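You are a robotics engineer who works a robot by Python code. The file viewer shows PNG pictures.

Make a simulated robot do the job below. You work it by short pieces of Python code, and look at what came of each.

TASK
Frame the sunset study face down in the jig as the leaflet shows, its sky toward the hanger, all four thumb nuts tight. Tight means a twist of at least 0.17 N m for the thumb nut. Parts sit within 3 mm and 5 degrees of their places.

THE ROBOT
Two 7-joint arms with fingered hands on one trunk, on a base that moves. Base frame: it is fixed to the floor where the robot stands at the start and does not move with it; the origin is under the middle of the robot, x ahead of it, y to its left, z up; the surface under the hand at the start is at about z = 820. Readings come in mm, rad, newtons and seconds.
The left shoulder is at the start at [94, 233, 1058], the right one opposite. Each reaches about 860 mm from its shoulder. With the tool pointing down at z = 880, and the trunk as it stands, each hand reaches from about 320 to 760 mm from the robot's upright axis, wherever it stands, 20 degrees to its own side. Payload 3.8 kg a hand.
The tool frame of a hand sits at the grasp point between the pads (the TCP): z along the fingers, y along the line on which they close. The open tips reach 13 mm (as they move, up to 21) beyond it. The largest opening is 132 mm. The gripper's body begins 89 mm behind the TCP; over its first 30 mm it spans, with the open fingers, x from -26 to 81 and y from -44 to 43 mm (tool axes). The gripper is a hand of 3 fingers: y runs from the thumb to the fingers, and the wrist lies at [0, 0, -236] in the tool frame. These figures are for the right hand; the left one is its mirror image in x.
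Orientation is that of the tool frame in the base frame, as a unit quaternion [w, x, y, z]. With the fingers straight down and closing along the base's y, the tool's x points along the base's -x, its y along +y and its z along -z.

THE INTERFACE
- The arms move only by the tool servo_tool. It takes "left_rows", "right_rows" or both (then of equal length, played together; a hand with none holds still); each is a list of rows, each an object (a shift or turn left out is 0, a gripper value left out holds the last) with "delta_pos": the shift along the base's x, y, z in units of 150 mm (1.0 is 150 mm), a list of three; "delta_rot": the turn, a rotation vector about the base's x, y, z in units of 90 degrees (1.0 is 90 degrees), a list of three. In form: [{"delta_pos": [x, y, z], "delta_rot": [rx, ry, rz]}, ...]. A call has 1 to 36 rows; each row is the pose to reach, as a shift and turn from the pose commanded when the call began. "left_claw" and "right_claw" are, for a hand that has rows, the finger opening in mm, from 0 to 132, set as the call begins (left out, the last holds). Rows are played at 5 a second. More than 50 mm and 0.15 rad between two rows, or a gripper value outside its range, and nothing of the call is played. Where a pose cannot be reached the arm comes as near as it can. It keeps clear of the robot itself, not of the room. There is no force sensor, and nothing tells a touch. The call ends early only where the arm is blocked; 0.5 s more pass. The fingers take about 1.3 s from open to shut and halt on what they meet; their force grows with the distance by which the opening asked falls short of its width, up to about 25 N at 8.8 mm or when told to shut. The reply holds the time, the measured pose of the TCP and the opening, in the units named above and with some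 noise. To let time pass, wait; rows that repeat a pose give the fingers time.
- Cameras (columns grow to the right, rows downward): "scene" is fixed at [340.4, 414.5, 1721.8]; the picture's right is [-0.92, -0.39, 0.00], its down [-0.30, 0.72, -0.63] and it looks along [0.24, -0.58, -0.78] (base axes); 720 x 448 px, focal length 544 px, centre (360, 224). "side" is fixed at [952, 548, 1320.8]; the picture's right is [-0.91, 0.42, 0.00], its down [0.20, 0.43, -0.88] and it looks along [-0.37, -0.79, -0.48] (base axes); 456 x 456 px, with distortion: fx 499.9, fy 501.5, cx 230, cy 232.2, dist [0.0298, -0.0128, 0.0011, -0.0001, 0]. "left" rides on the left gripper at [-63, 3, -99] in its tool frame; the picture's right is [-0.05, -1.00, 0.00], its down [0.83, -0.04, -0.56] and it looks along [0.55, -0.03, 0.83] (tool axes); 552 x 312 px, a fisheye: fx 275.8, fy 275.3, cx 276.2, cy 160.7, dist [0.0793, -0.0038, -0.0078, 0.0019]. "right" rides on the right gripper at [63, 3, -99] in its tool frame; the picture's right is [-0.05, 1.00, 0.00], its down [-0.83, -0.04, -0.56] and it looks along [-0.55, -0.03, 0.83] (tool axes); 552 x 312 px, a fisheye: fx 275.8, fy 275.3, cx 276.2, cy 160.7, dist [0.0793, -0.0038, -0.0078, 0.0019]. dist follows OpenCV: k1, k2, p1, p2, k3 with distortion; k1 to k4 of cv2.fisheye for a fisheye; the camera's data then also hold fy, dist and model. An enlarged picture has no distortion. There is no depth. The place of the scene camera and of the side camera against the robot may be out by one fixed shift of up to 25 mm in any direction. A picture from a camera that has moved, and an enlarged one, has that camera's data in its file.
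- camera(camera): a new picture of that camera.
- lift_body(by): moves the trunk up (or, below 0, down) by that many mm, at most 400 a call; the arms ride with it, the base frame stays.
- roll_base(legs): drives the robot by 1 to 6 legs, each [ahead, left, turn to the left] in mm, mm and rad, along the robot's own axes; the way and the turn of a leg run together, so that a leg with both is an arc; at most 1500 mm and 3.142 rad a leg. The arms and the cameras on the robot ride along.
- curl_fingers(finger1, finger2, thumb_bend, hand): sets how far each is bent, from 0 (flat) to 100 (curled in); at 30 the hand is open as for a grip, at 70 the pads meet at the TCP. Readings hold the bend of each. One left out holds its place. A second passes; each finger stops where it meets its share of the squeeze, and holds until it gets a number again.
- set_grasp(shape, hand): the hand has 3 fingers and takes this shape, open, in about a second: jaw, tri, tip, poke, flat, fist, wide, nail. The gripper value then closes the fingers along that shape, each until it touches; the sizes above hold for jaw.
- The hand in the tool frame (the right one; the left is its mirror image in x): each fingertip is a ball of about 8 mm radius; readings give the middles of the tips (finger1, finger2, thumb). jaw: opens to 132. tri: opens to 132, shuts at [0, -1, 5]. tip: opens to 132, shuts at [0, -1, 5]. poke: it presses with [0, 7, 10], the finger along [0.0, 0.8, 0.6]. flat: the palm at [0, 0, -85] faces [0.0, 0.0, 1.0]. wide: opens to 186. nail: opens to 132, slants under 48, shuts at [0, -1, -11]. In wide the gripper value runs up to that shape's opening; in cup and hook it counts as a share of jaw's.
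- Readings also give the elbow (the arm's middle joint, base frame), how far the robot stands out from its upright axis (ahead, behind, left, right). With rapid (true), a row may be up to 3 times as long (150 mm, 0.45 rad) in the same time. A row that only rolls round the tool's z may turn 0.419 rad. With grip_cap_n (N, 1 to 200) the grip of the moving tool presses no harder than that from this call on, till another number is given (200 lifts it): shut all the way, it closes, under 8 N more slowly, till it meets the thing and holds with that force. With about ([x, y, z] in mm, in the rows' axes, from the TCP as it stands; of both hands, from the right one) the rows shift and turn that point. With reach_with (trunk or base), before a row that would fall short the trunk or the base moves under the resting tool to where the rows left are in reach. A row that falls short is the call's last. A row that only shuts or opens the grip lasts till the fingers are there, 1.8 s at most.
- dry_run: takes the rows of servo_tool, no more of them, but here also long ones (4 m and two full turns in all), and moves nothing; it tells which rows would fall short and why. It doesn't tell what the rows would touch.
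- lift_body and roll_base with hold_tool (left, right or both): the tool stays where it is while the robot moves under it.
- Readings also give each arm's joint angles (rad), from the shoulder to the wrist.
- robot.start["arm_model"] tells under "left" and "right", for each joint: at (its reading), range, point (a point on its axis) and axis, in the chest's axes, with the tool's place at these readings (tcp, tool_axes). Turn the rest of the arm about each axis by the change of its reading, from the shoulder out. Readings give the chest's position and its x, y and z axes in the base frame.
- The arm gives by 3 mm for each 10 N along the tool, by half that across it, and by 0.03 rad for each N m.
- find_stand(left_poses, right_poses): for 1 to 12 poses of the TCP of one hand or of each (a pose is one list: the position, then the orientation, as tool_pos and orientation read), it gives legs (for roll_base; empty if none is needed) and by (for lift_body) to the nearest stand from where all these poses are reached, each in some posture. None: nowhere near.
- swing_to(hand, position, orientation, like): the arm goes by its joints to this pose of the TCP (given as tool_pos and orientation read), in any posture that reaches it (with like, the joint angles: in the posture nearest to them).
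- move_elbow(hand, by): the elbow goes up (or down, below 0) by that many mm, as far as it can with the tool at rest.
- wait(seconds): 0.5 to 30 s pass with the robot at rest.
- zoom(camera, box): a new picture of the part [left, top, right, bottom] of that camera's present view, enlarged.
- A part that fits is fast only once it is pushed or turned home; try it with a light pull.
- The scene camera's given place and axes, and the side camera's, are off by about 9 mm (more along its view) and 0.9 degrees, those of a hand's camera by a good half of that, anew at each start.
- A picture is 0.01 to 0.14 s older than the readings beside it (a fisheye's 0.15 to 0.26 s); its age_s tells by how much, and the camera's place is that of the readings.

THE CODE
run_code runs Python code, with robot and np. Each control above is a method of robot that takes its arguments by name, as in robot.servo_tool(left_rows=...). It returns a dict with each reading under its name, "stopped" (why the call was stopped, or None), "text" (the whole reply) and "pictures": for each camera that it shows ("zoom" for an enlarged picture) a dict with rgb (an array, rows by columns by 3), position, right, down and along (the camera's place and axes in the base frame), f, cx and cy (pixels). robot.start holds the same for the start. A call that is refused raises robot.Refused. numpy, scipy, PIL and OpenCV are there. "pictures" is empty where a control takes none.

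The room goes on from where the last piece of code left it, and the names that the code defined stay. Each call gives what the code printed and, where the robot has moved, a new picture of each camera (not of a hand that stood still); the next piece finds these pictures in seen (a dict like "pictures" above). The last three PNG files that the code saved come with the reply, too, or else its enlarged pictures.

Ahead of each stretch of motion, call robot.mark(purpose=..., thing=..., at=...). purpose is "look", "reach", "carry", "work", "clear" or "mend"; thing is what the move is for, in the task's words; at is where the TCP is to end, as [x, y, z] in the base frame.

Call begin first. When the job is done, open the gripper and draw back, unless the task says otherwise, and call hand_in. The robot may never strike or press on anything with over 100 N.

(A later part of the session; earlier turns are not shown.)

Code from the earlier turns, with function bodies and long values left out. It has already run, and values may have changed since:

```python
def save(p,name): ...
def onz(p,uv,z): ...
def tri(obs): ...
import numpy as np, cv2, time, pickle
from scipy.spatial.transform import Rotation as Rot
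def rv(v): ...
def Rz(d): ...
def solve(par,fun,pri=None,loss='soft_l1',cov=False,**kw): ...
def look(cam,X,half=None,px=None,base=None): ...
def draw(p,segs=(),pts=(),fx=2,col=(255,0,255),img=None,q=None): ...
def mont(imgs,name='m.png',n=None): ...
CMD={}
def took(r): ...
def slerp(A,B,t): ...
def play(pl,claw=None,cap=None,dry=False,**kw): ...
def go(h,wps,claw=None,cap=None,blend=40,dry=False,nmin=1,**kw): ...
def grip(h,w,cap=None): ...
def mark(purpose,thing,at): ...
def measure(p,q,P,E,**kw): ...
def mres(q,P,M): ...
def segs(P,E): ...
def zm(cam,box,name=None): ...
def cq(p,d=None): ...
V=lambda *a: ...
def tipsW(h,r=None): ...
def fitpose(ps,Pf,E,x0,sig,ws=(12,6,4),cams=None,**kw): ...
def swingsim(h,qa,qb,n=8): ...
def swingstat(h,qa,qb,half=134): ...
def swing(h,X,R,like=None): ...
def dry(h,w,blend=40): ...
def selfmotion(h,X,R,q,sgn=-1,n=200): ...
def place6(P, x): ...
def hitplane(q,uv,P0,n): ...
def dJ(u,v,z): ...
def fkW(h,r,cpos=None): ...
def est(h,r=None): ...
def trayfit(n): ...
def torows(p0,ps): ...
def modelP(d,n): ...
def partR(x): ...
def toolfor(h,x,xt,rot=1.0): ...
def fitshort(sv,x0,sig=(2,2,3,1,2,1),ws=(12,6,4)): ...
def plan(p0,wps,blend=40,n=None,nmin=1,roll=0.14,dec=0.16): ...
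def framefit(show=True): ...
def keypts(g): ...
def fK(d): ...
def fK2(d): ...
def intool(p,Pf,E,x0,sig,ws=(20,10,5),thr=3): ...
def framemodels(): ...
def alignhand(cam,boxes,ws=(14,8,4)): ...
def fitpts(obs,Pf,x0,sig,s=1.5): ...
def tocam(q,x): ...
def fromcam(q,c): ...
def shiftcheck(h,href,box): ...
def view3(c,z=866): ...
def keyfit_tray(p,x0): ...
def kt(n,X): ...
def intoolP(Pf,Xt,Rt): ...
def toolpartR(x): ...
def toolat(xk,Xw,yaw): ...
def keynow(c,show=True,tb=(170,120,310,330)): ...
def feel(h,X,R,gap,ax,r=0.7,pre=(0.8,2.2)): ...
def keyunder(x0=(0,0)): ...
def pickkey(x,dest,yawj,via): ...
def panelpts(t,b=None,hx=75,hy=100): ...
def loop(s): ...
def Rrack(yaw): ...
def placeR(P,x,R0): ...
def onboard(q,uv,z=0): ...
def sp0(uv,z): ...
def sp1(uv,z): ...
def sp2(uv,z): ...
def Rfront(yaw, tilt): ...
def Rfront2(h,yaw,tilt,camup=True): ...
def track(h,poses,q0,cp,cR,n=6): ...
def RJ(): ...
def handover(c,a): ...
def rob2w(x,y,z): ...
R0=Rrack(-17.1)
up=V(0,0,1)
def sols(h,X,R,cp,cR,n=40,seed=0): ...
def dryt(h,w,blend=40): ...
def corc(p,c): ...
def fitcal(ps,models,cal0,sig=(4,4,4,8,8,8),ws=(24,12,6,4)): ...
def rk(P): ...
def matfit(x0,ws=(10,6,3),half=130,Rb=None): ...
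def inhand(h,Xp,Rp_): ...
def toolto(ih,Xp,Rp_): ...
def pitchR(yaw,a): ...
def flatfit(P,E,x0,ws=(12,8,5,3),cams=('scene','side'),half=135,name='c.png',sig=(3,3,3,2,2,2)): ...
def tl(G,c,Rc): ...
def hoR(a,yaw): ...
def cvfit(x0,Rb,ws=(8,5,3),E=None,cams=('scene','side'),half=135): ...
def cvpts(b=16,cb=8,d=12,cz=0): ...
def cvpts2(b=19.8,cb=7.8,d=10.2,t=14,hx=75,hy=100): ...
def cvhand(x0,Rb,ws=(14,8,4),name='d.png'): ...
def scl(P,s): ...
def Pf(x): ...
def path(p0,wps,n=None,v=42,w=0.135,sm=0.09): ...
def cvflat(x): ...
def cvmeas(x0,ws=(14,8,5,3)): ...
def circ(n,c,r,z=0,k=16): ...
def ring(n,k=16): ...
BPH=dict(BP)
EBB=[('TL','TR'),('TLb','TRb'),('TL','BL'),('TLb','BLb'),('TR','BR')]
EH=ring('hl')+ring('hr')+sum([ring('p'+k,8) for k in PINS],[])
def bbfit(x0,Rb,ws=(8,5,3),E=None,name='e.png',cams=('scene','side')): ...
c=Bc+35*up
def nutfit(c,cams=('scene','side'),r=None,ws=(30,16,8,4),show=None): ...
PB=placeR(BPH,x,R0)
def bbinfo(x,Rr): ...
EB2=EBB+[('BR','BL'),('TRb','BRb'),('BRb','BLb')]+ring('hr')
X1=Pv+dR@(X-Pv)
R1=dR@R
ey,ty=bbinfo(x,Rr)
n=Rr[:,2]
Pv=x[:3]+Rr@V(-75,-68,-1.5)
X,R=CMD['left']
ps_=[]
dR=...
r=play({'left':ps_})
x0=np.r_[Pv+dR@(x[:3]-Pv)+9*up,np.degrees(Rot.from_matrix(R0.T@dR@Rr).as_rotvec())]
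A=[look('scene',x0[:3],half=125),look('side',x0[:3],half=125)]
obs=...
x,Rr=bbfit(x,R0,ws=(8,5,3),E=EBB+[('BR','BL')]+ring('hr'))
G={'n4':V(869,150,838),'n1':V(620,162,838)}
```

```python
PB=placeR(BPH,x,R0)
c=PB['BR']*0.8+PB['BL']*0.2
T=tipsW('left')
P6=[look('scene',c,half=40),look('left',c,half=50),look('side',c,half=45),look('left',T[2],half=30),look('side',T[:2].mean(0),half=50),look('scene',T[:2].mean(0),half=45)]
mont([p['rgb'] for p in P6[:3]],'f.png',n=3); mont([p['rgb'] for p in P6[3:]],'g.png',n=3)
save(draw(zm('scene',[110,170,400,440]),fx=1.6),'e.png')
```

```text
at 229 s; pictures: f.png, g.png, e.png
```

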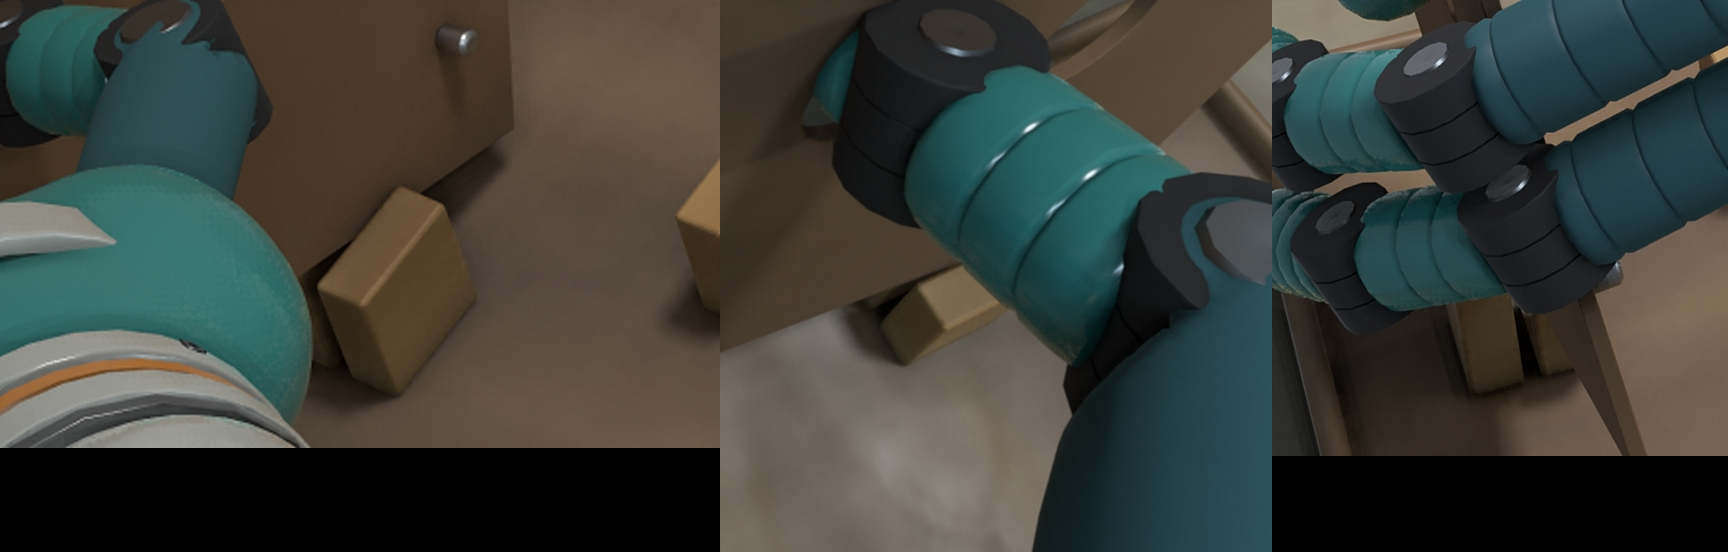

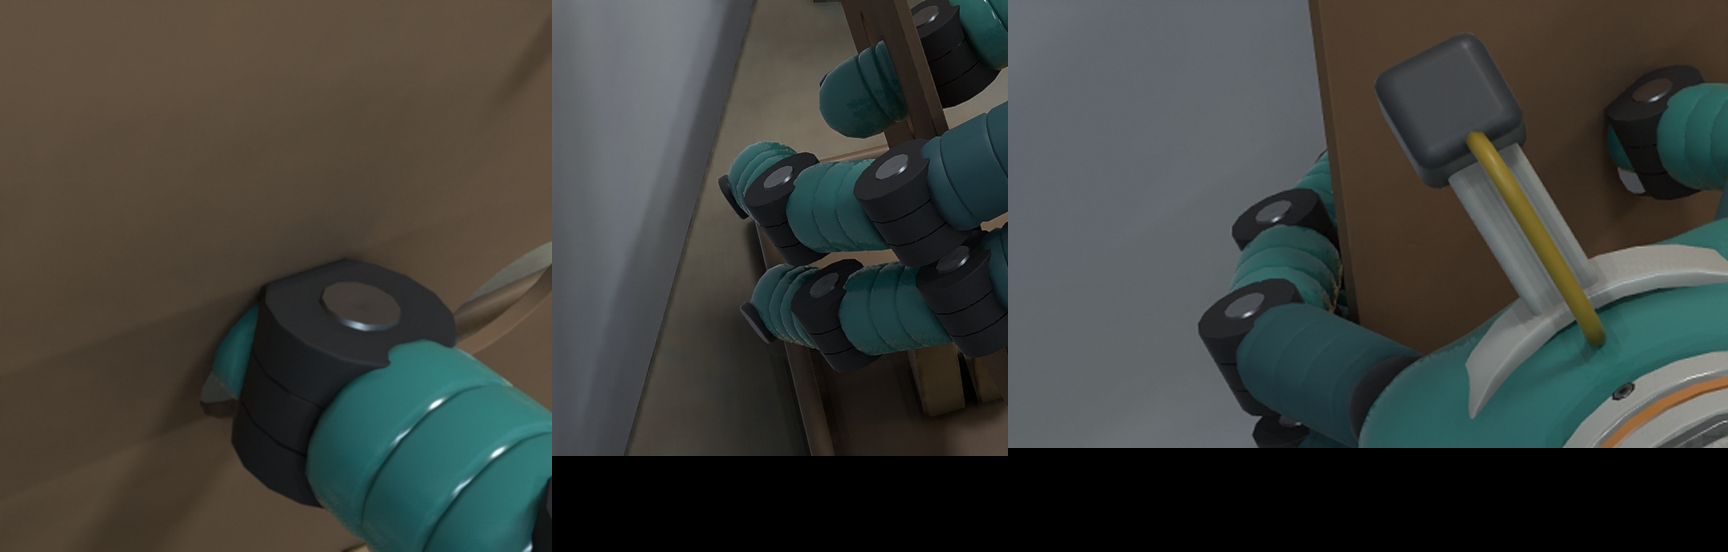

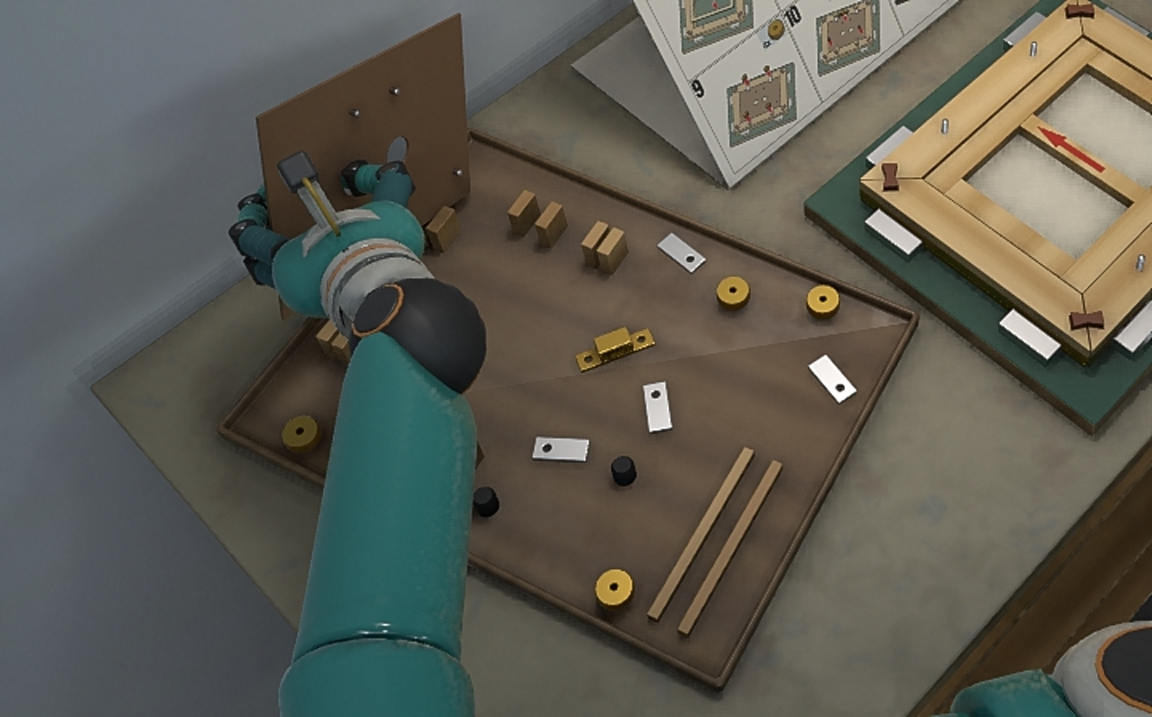

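```python
mark('mend','backboard',CMD['left'][0])
r=grip('left',0,cap=12); r=took(robot.wait(seconds=1.0))
print(r['left_fingertips'],r['left_grip_width'],r['left_bend'],r['left_tool_pos'])
A=[look('scene',x[:3],half=135),look('side',x[:3],half=135)]
mont([draw(p,segs(placeR(BPH,x,R0),loop('')),fx=1.3) for p in A],'f.png')
sh=[]
for k,c_ in {'n4':V(869,150,838),'n1':V(620,162,838),'n2':V(650,-66,838),'n3':V(585,-90,838)}.items(): print(k,nutfit(c_,show=sh))
mont(sh,'g.png',n=4)
```

```text
[[-12.1, 2.0, 1.4], [11.6, 11.0, 4.1], [-1.0, -28.6, 3.9]] 24.0 [73.0, 69.0, 57.0] [909.3, 39.2, 950.0]
n4 None
n1 (array([620.89, 161.49, 837.98]), [0.05370963044531167, 0.05370963044530503])
n2 None
n3 None
at 231 s; pictures: scene, left, side, f.png, g.png
```

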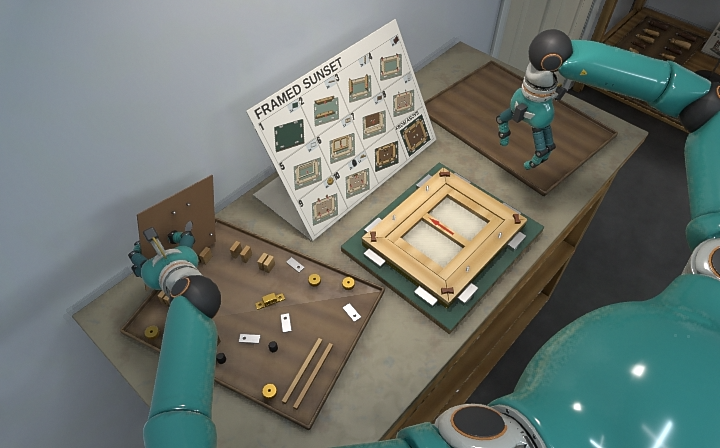

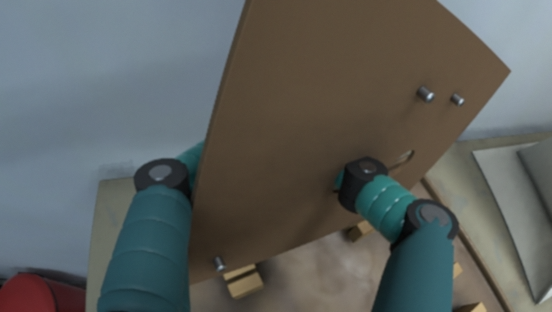

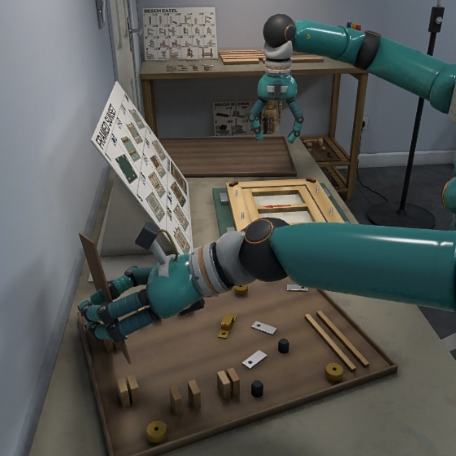

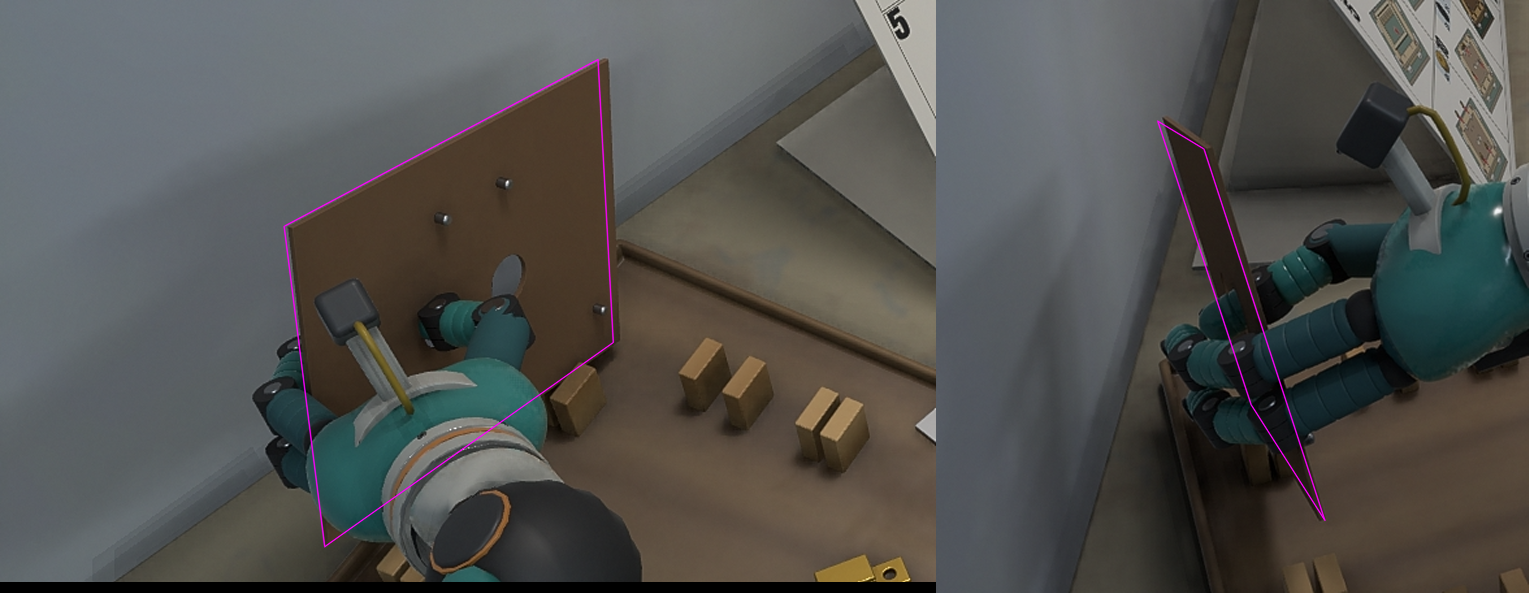

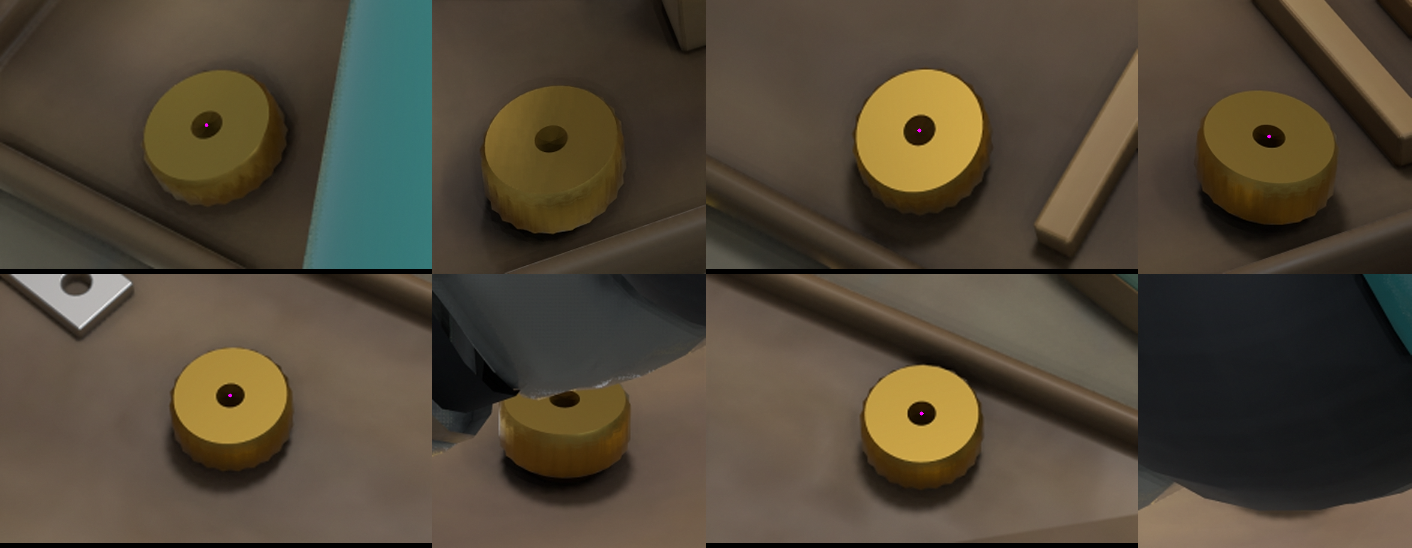

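```python
def bore(p):
    g=cv2.GaussianBlur(p['rgb'].astype(np.float32),(0,0),1.2); Y=g[...,0]+g[...,1]-2*g[...,2]
    yel=(Y>0.55*(g[...,0]+g[...,1])*0.75)&(g[...,0]>45)
    n,lab,st,cen=cv2.connectedComponentsWithStats(yel.astype(np.uint8)); H,W_=Y.shape
    if n<2: return None
    i=max(range(1,n),key=lambda i:st[i,4]/(1+np.hypot(*(cen[i]-[W_/2,H/2]))/40)); m=(lab==i).astype(np.uint8)
    cs,_=cv2.findContours(m,cv2.RETR_EXTERNAL,cv2.CHAIN_APPROX_NONE); f=np.zeros_like(m); cv2.fillConvexPoly(f,cv2.convexHull(max(cs,key=len)),1)
    rad=np.sqrt(f.sum()/np.pi); f=cv2.erode(f,cv2.getStructuringElement(cv2.MORPH_ELLIPSE,(int(rad*.8)|1,)*2))
    L=g[...,0]+g[...,1]; v=L[f>0]; thr=(np.percentile(v,3)+np.percentile(v,65))/2
    n,lab,st,cen=cv2.connectedComponentsWithStats(((L<thr)&(f>0)).astype(np.uint8))
    c0=np.argwhere(f).mean(0)[::-1]-V(0,rad*0.2)
    return cen[min([i for i in range(1,n) if st[i,4]>80],key=lambda i:np.hypot(*(cen[i]-c0)))]
def nutat(c,cam='scene',z=837.95,show=None):
    p=look(cam,c,half=26); uv=bore(p)
    if show is not None:
        im=p['rgb'].copy(); cv2.circle(im,tuple(np.round(uv).astype(int).tolist()),3,(255,0,255),-1); show.append(cv2.resize(im,None,fx=.5,fy=.5))
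    return onz(cq(p),uv,z) if z else (cq(p),uv)
def traypose():
    global G
    o={k:nutat(G[k]) for k in ('n4','n1')}; G.update(o); d=o['n4']-o['n1']; ty=np.degrees(np.arctan2(d[1],d[0]))+16.23
    t=tri([nutat(G['n4'],c,None) for c in ('scene','side')]); print('tray yaw',round(ty,2),'n4',t[0],'n1',o['n1']); return ty
ty=traypose()
x0=x.copy(); x0[:3]+=V(-1.5,-1.5,0.5)
x,Rr=bbfit(x0,R0,ws=(10,6,4,3),E=EBB+[('BR','BL'),('TRb','BRb')]+ring('hr'))
def mism(x,Rr):
    n=Rr[:,2]; ny=np.degrees(np.arctan2(-n[1],-n[0]))+17.1; PB=placeR(BPH,x,R0); d=PB['BL']-PB['BR']
    print('normal yaw',round(ny,2),'lean',round(np.degrees(np.arcsin(n[2])),2),'roll',round(np.degrees(np.arcsin(d[2]/200)),2),'BR',PB['BR'],PB['BRb']); return ny
mism(x,Rr)
pl=[zm('left',[180,0,400,300]),zm('left',[330,0,552,260])]
xl,Ms=fitpose(pl,lambda x:placeR(BPH,x,R0),[('TL','BL'),('TLb','BLb'),('BL','BR'),('TR','BR'),('TL','TR')],x,[3]*6,ws=(20,10,5))
mism(xl,R0@rv(np.radians(xl[3:6])))
mont([draw(p,segs(placeR(BPH,xl,R0),loop('')+EH),fx=1.3) for p in pl],'f.png')
```

```text
tray yaw 13.4 n4 [871.92 149.04 837.84] n1 [620.87 161.53 837.95]
fit [886.22 -11.48 941.99  15.75   8.3  -22.6 ] sd [0.13 0.22 0.17 0.06 0.12 0.11] n [5, 5] med 0.21
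[array([ -0.5,  53.6, -27.7]), array([-25.9,  55.1, -27.8]), array([ -2.1,  25.1, -11.7])]
normal yaw 17.01 lean 4.92 roll 23.43 BR [876.8  -73.22 833.71] [879.79 -73.23 833.45]
fit [886.65 -11.71 942.29  15.85   8.58 -22.5 ] sd [0.14 0.18 0.07 0.06 0.13 0.06] n [4, 3] med 0.06
normal yaw 17.16 lean 5.18 roll 23.37 BR [876.9  -73.58 834.12] [879.89 -73.57 833.84]
at 231 s; pictures: e.png, f.png
```

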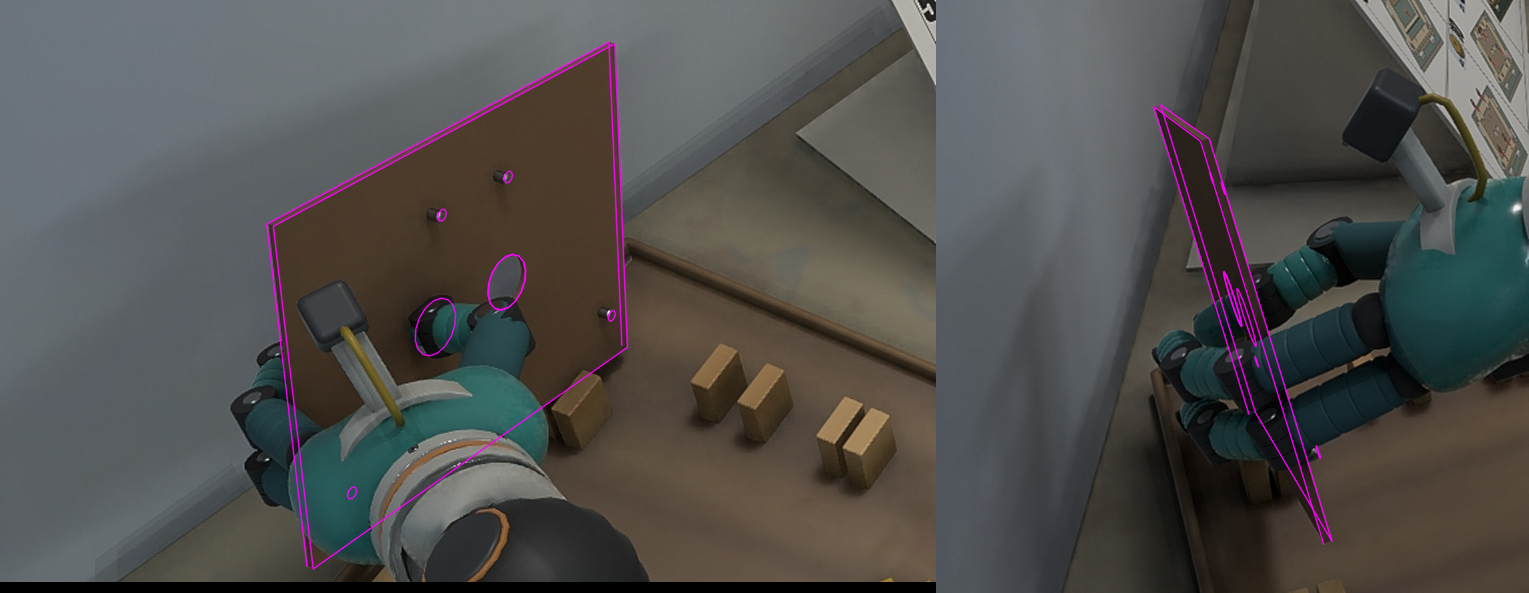

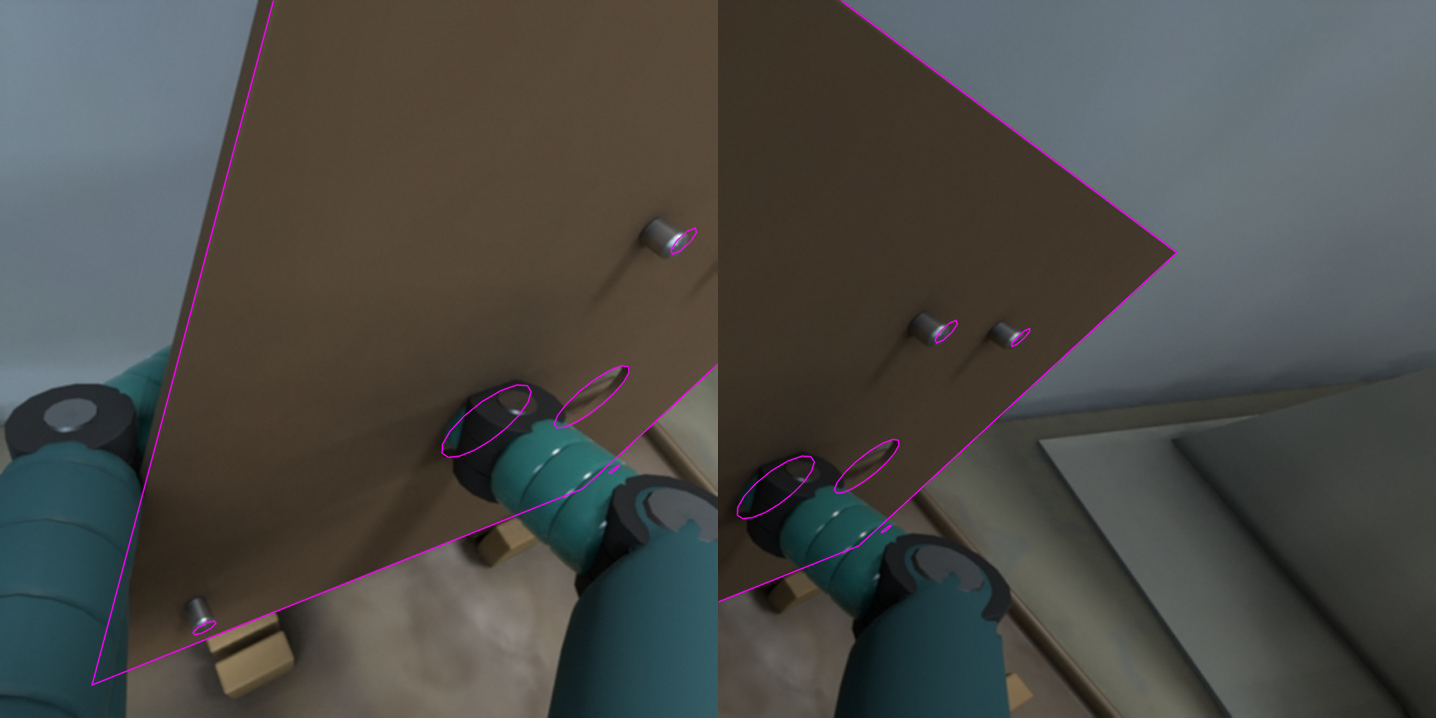

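```python
def square(x,Rr,ty,gain=1.0):
    nt=Rrack(-17.1+ty+0.1)[:,2]; ax=np.cross(Rr[:,2],nt)*gain; dR=rv(ax); Pv=x[:3]+Rr@V(-75,-62,-1.5)
    X,R=CMD['left']; return Pv+dR@(X-Pv),dR@R,np.r_[Pv+dR@(x[:3]-Pv),np.degrees(Rot.from_matrix(R0.T@dR@Rr).as_rotvec())]
X1,R1,x0=square(x,Rr,ty)
print(dryt('left',[(X1,R1),(X1+30*up,R1)]))
mark('mend','backboard',X1)
r=go('left',[(X1,R1)],nmin=4)
print(r['left_fingertips'],r['left_grip_width'],r['left_bend'],r['left_tool_pos'],X1,r['left_joint angles'])
EB3=EBB+[('BR','BL'),('TRb','BRb')]+ring('hr')
x,Rr=bbfit(x0,R0,ws=(20,12,6,4,3),E=EB3); mism(x,Rr); ty=traypose()
```

```text
every row is in reach
[[-12.1, 2.0, 1.4], [12.4, 9.6, 3.4], [-1.0, -28.6, 3.9]] 22.4 [73.0, 69.0, 58.0] [905.1, 36.5, 953.4] [905.33  37.23 953.06] [1.426, 1.768, -1.094, 1.798, -2.716, 0.475, -0.183]
fit [883.13 -12.7  941.82  16.01   4.38 -22.98] sd [0.12 0.28 0.17 0.08 0.1  0.12] n [5, 7] med 0.38
[array([  2.2,  53. , -26.4]), array([-23.5,  53.8, -25.9]), array([ 0.1, 25.2, -9.6])]
normal yaw 16.45 lean 1.06 roll 23.29 BR [880.42 -74.85 833.4 ] [883.42 -74.89 833.35]
tray yaw 13.32 n4 [872.09 148.27 837.88] n1 [621.04 161.11 837.95]
at 232 s; pictures: scene, left, side, e.png
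```

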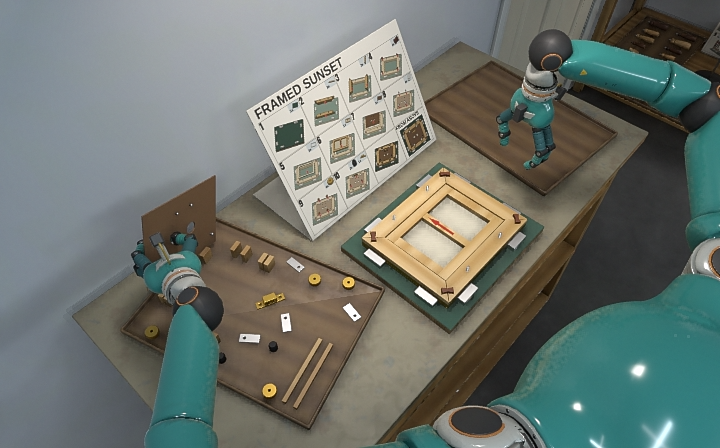

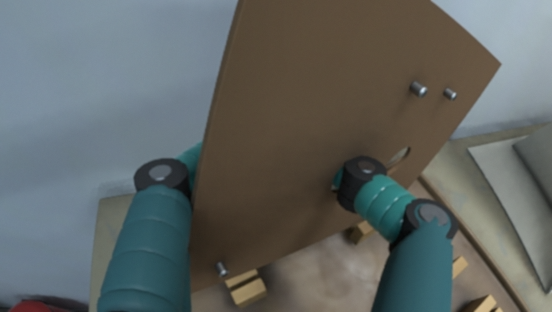

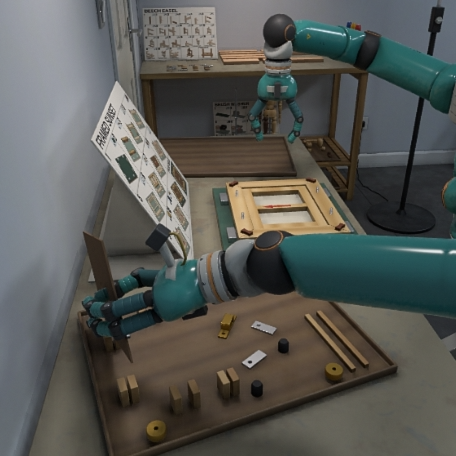

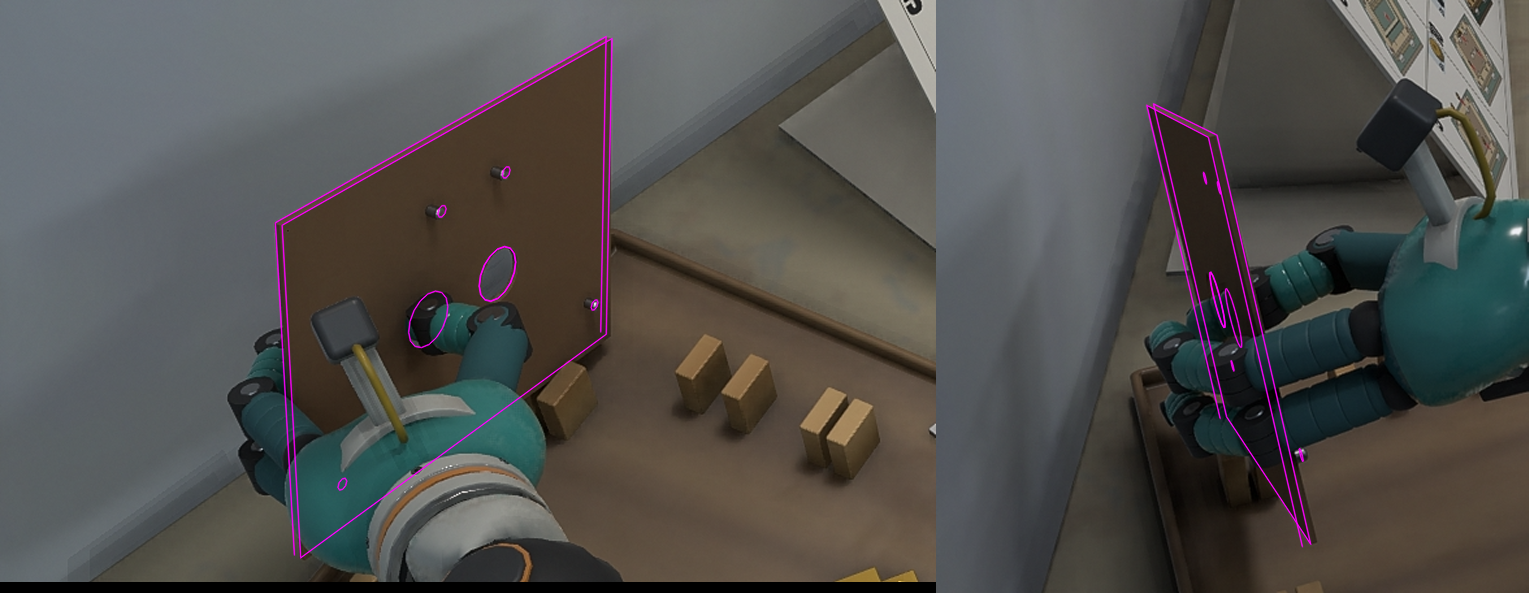

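```python
Hs=V(878,-30,845)
P2=[look('scene',Hs,half=45),look('left',Hs,half=45)]
Hl2=V(885,70,845); P3=[look('side',Hl2,half=30),look('left',Hl2,half=30)]
PB=placeR(BPH,x,R0)
mont([draw(p,segs(PB,[('BL','BR'),('BR','TR'),('BLb','BRb')]),fx=1.5) for p in P2],'e.png')
mont([draw(p,fx=1.5) for p in P3],'f.png')
```

```text
at 232 s; pictures: e.png, f.png
```

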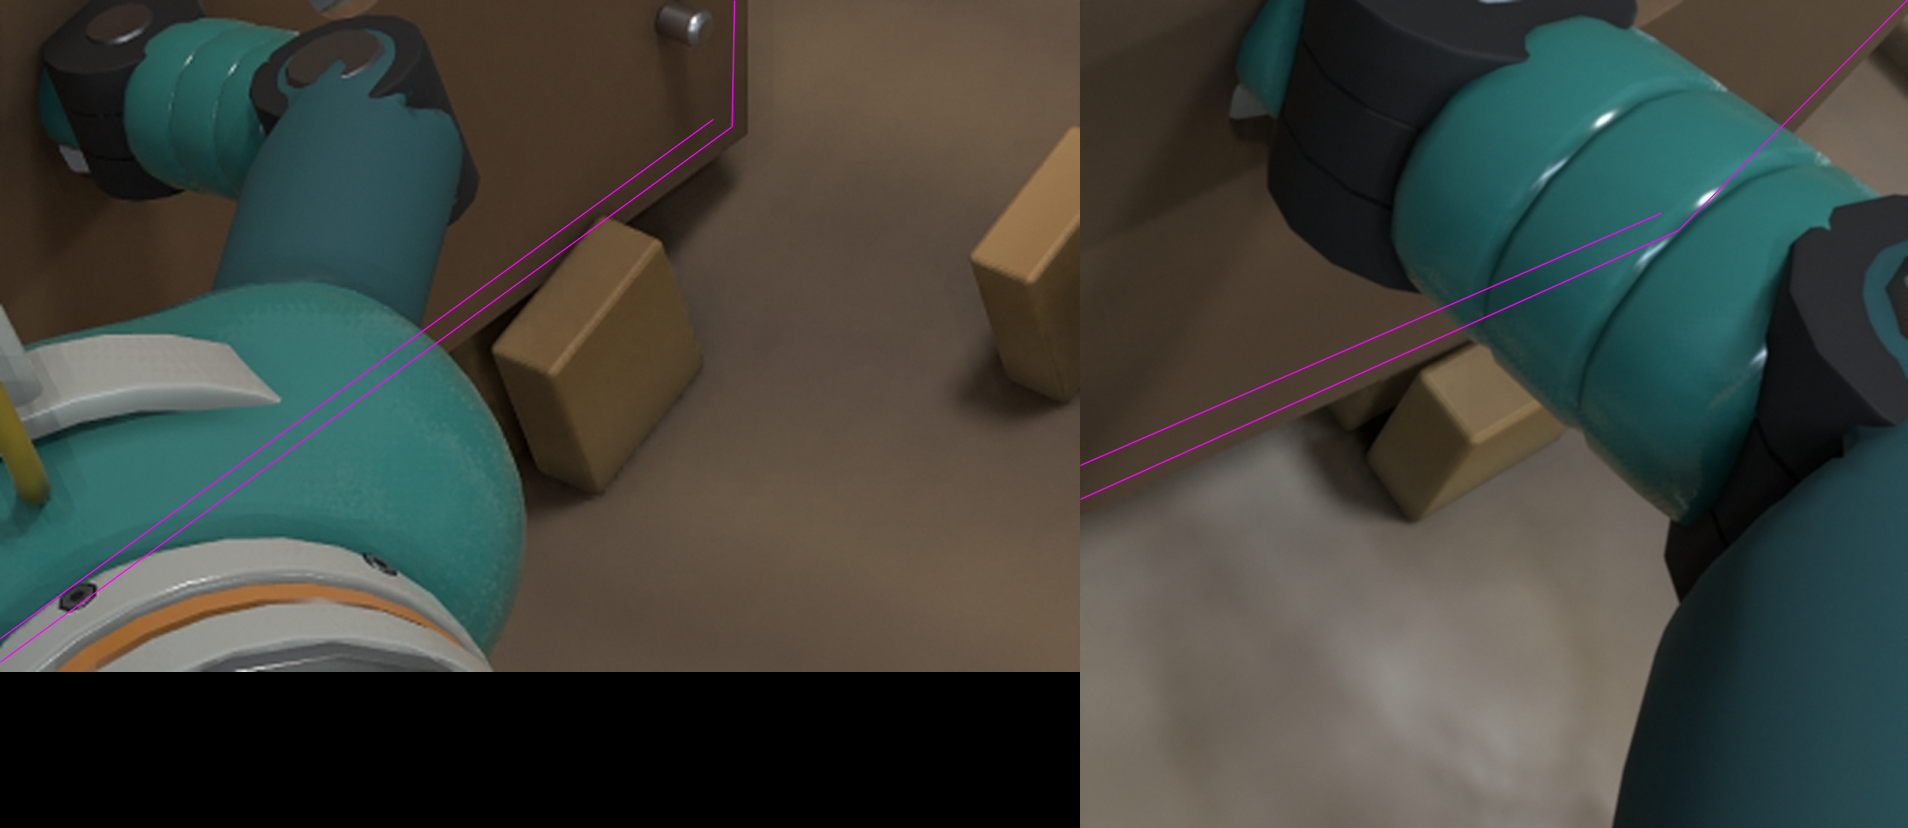

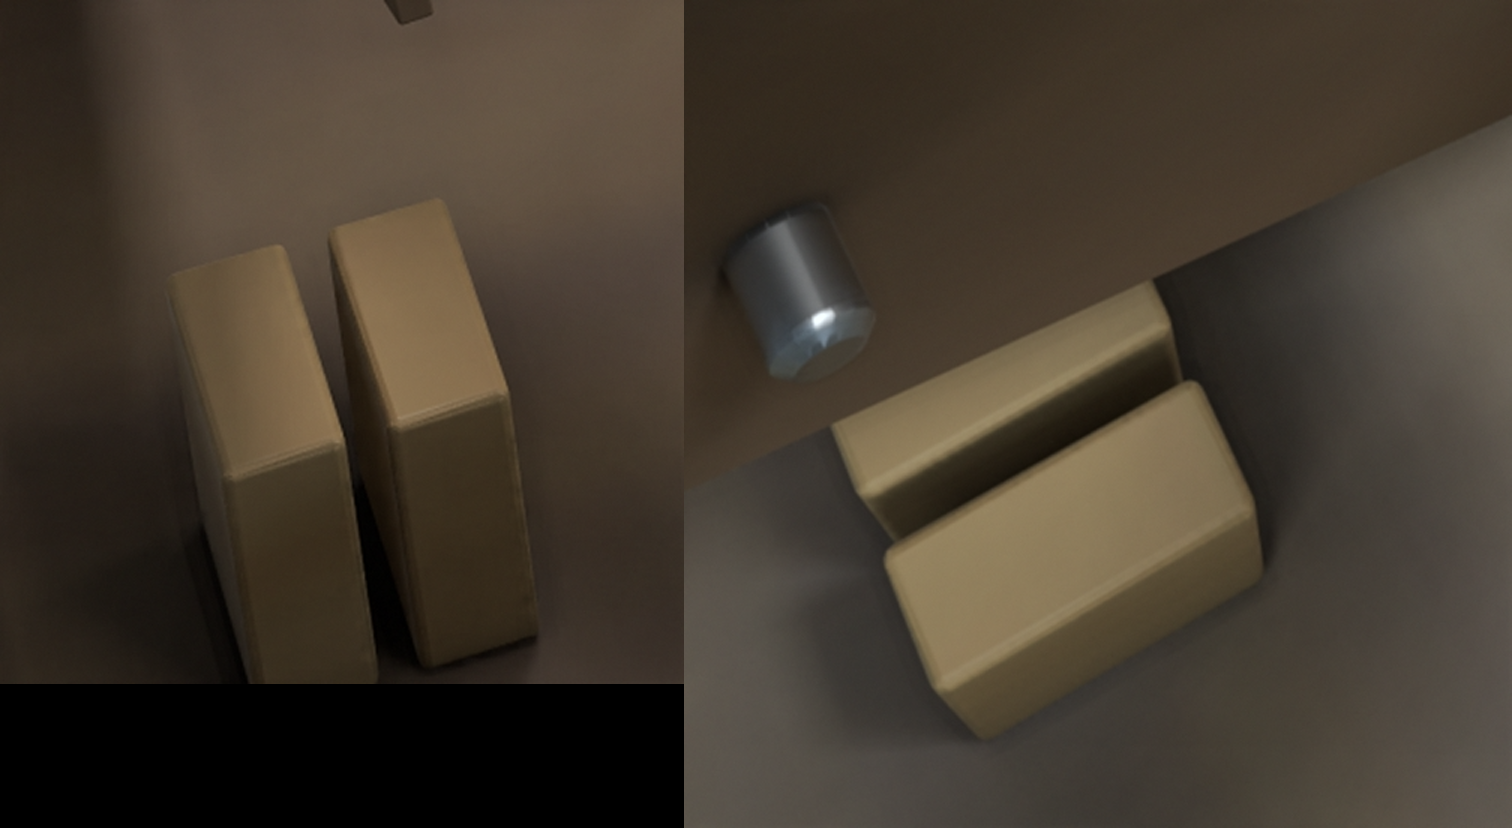

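```python
def visE(q,x,Rb=None):
    "board edges that are outline or front edges from this camera"
    Rb=R0 if Rb is None else Rb
    Rr=Rb@rv(np.radians(x[3:6])); c=Rr.T@(np.array(q['position'])-x[:3]); E=[]
    front=c[2]>0; back=c[2]<-3
    for (a,b),vis in ((('TL','TR'),c[0]>75),(('BL','BR'),c[0]<-75),(('TL','BL'),c[1]>100),(('TR','BR'),c[1]<-100)):
        if front or vis: E.append((a,b))
        if back or vis: E.append((a+'b',b+'b'))
    return E
def bbfit2(x0,Rb=None,ws=(10,6,4,3),hand=True,name='e.png'):
    Rb=R0 if Rb is None else Rb
    ps=[look('scene',x0[:3],half=135),look('side',x0[:3],half=135)]
    if hand: ps+=[zm('left',[150,0,400,300]),zm('left',[310,0,552,260])]
    x=np.array(x0,float); Pf=lambda x:placeR(BPH,x,Rb)
    for w in ws:
        Es=[visE(cq(p),x,Rb) for p in ps]; Ms=[measure(p,cq(p),Pf(x),E,w=w*(1 if p['cam']!='left' else 2)) for p,E in zip(ps,Es)]
        def f(d): P=Pf(d['x']); return np.concatenate([mres(cq(p),P,M)*(1 if p['cam']!='left' else 0.3) for p,M in zip(ps,Ms) if M]+[np.zeros(1)])/(0.5 if w<6 else 1.5)
        s,sd=solve({'x':x},f,{'x':(x0,[3]*6)},loss='cauchy',cov=True); x=s['x']
    print('fit',x,sd['x'],[len(M) for M in Ms],np.median(np.abs(f({'x':x}))).round(2))
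    mont([draw(p,segs(Pf(x),E+EH),fx=1.2) for p,E in zip(ps,Es)],name,n=2)
    Rr=Rb@rv(np.radians(x[3:6])); print([np.round(Rr.T@(t-x[:3]),1) for t in tipsW('left')]); return x,Rr
x0=x.copy(); x0[:3]+=V(-1.3,0,0); x0[3]-=0.9; x0[4]+=0.5
x,Rr=bbfit2(x0); mism(x,Rr)
def blocks(h):
    P={}
    for n,(a,b) in (('f',(-h[4]/2-h[5],-h[4]/2)),('b',(h[4]/2,h[4]/2+h[5]))):
        for s,yc in (('l',h[7]),('r',-h[7])):
            for i,uu in enumerate((a,b)):
                for j,vv in enumerate((-h[6]/2,h[6]/2)):
                    for k,zz in enumerate((824.5,h[2])): P[f'{n}{s}{i}{j}{k}']=Rz(h[3])@V(uu,yc+vv,0)+V(h[0],h[1],zz)
    return P
obs=[(cq(P2[0]),1.5,(0,0),{'fr111':(494,349),'fr101':(606,216),'fr001':(662,241),'fr011':(552,376),'fr010':(600,493),'fr000':(703,365)}),(cq(P3[0]),1.5,(0,0),{'fl101':(330,233),'fl001':(442,199),'fl011':(506,392),'fl111':(393,426),'bl001':(282,245),'bl101':(169,277),'bl011':(341,442),'bl111':(226,478),'fl010':(538,634),'fl110':(427,668)})]
hh=fitpts(obs,blocks,V(883,20,853,-3.8,4,10,24,50),[5,5,3,3,1,1,3,3])
PB=placeR(BPH,x,R0); Rs=Rz(hh[3])
for k in ('BR','BL'): print(k,np.round(Rs.T@((PB[k]+PB[k+'b'])/2-V(hh[0],hh[1],0)),1))
```

```text
fit [881.71 -11.76 942.5   16.21   5.42 -22.9 ] [0.1  0.17 0.13 0.06 0.08 0.11] [5, 6, 4, 3] 0.67
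[array([  2.5,  51.9, -27.8]), array([-23.3,  52.6, -27.8]), array([  0. ,  24.1, -11. ])]
normal yaw 16.86 lean 2.03 roll 23.35 BR [877.61 -73.8  834.06] [880.61 -73.81 833.95]
fit [883.09  20.63 851.6   -3.38   4.15   9.23  23.16  55.18] sd [0.06 0.09 0.13 0.06 0.11 0.07 0.11 0.07] res [-0. -1. -3.  0. -0.  2.  1. -1. -1.  1.  2. -2.  2. -2.  0.  0.  0.  2. -0.  1. -1.  0.  0. -0.  0.  0. -0. -2. -0. -0. -1. -0.]
BR [  1.6 -94.5 834. ]
BL [ -5.7  89.  913.3]
at 232 s; pictures: e.png
```

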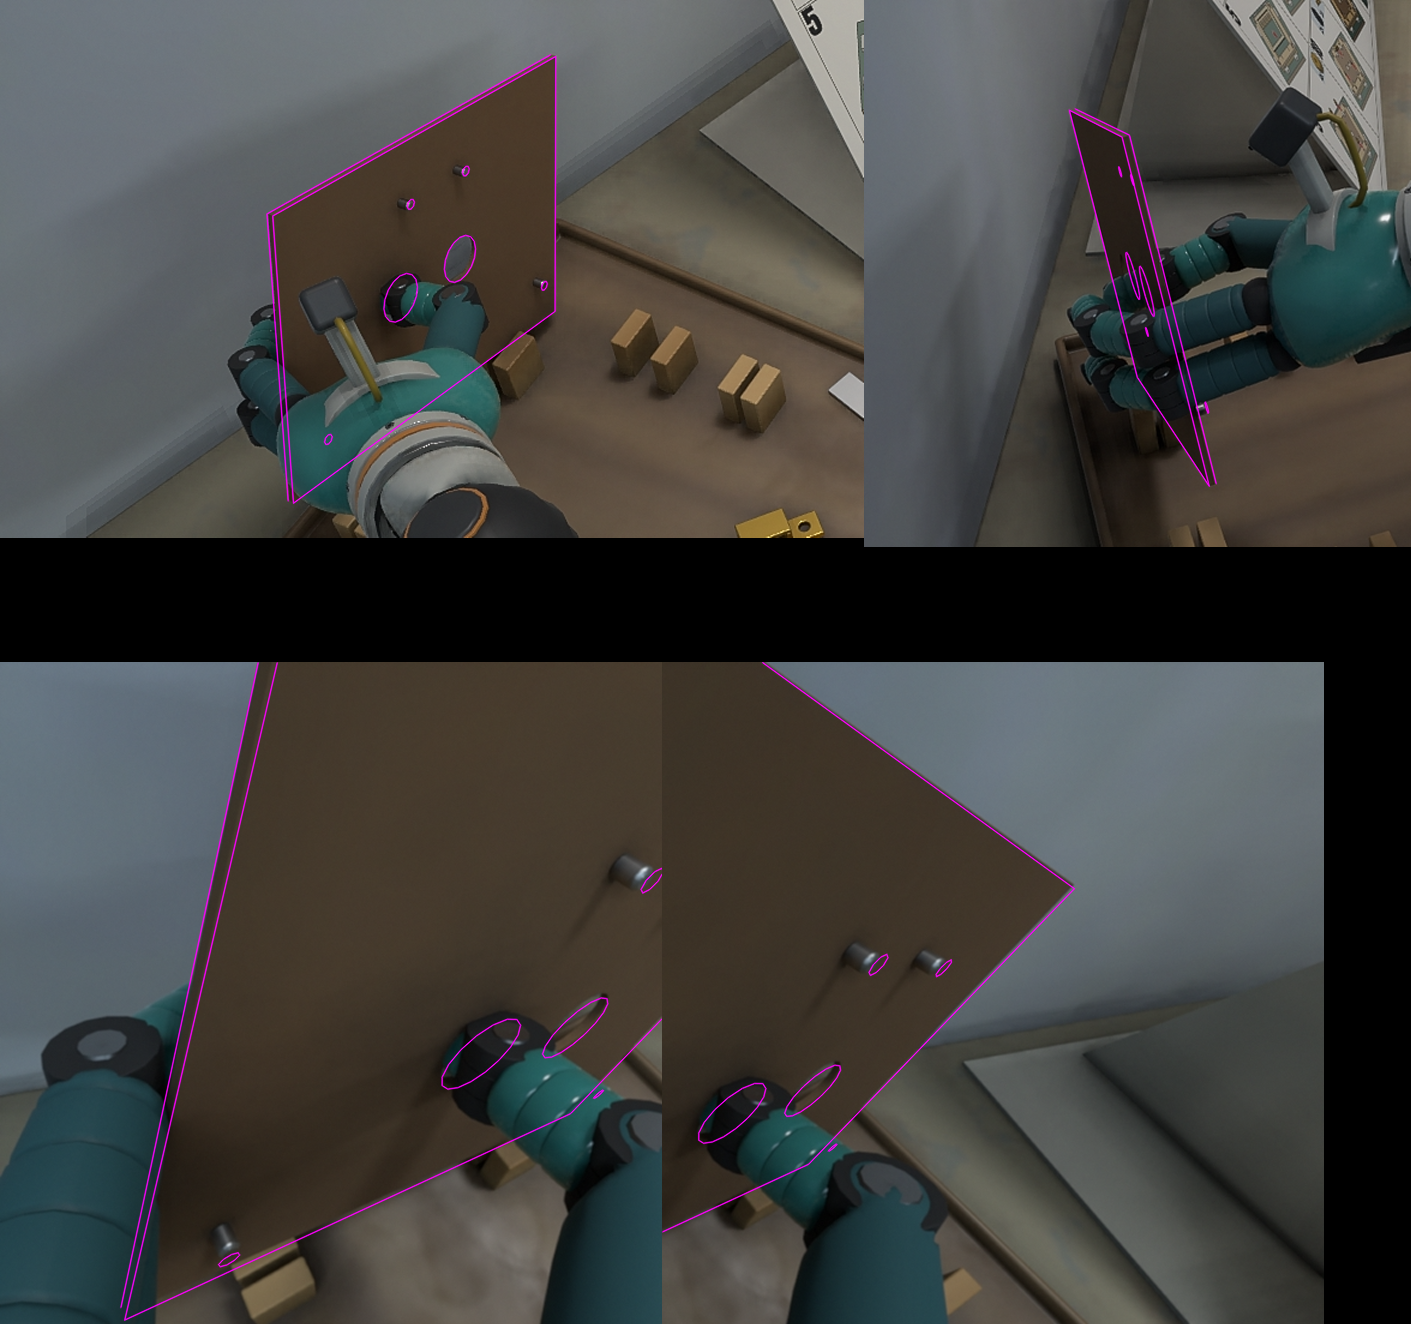

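```python
Rslot=Rrack(hh[3])
def slotpose(roll,dyaw,vBR,zBR,uBR=0.6):
    Rn=Rz(dyaw)@Rslot@rv([0,0,np.radians(-roll)]); BRm=Rs@V(uBR,vBR,0)+V(hh[0],hh[1],zBR); return BRm-Rn@V(-75,-100,-1.5),Rn
cN,RN=slotpose(11.3,1.2,-94.5,824.8,1.0)
print((RN@V(0,1,0))[2], Rs.T@(cN+RN@V(-75,40,-1.5)-V(hh[0],hh[1],0)))
X,R=CMD['left']; dR=RN@Rr.T; X1=cN+dR@(X-x[:3]); R1=dR@R
print(X,X1,dryt('left',[(X1,R1)]))
mark('mend','backboard',X1)
PL=[]
for s in (0.1,0.28,0.5,0.7,0.86,0.96,1):
    Ri=slerp(Rr,RN,s); BRi=(x[:3]+Rr@V(-75,-100,-1.5))*(1-s)+s*(cN+RN@V(-75,-100,-1.5)); ci=BRi-Ri@V(-75,-100,-1.5); d=Ri@Rr.T; PL.append((ci+d@(X-x[:3]),d@R))
r=play({'left':PL})
print(r['left_fingertips'],r['left_grip_width'],r['left_tool_pos'],r['stopped'],r['left_joint angles'])
x,Rr=bbfit2(np.r_[cN,np.degrees(Rot.from_matrix(R0.T@RN).as_rotvec())],ws=(20,12,6,4,3)); mism(x,Rr)
def inslot(x):
    PB=placeR(BPH,x,R0)
    for k in ('BR','BL','TL','TR'): print(k,np.round(Rs.T@((PB[k]+PB[k+'b'])/2-V(hh[0],hh[1],0)),1),end=' ')
inslot(x); ty=traypose()
```

```text
0.1959461442425177 [ -1.88  42.76 852.23]
[905.33  37.23 953.06] [905.12  59.07 918.81] every row is in reach
[[-12.1, 2.0, 1.4], [11.8, 9.1, 3.7], [0.2, -27.3, 2.6]] 22.4 [904.5, 60.1, 919.5] None [0.541, 1.466, -0.094, 1.73, -2.857, 0.339, -0.272]
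fit [879.76  11.79 928.09  15.48   1.06  -4.97] [0.09 0.16 0.14 0.06 0.08 0.11] [6, 5, 3, 3] 0.58
[array([ -1.5,  49.9, -28.4]), array([-26.5,  52.4, -28.7]), array([ -8. ,  24.2, -10.8])]
normal yaw 15.5 lean 0.38 roll 5.05 BR [876.62 -81.17 844.58] [879.62 -81.25 844.56]
BR [   1.  -102.   844.6] BL [ -5.   97.2 862.2] TL [  -3.7   84.  1011.6] TR [   2.4 -115.1  994. ] tray yaw 13.33 n4 [871.14 146.07 837.87] n1 [620.13 158.91 837.95]
at 234 s; pictures: scene, left, side, e.png
```

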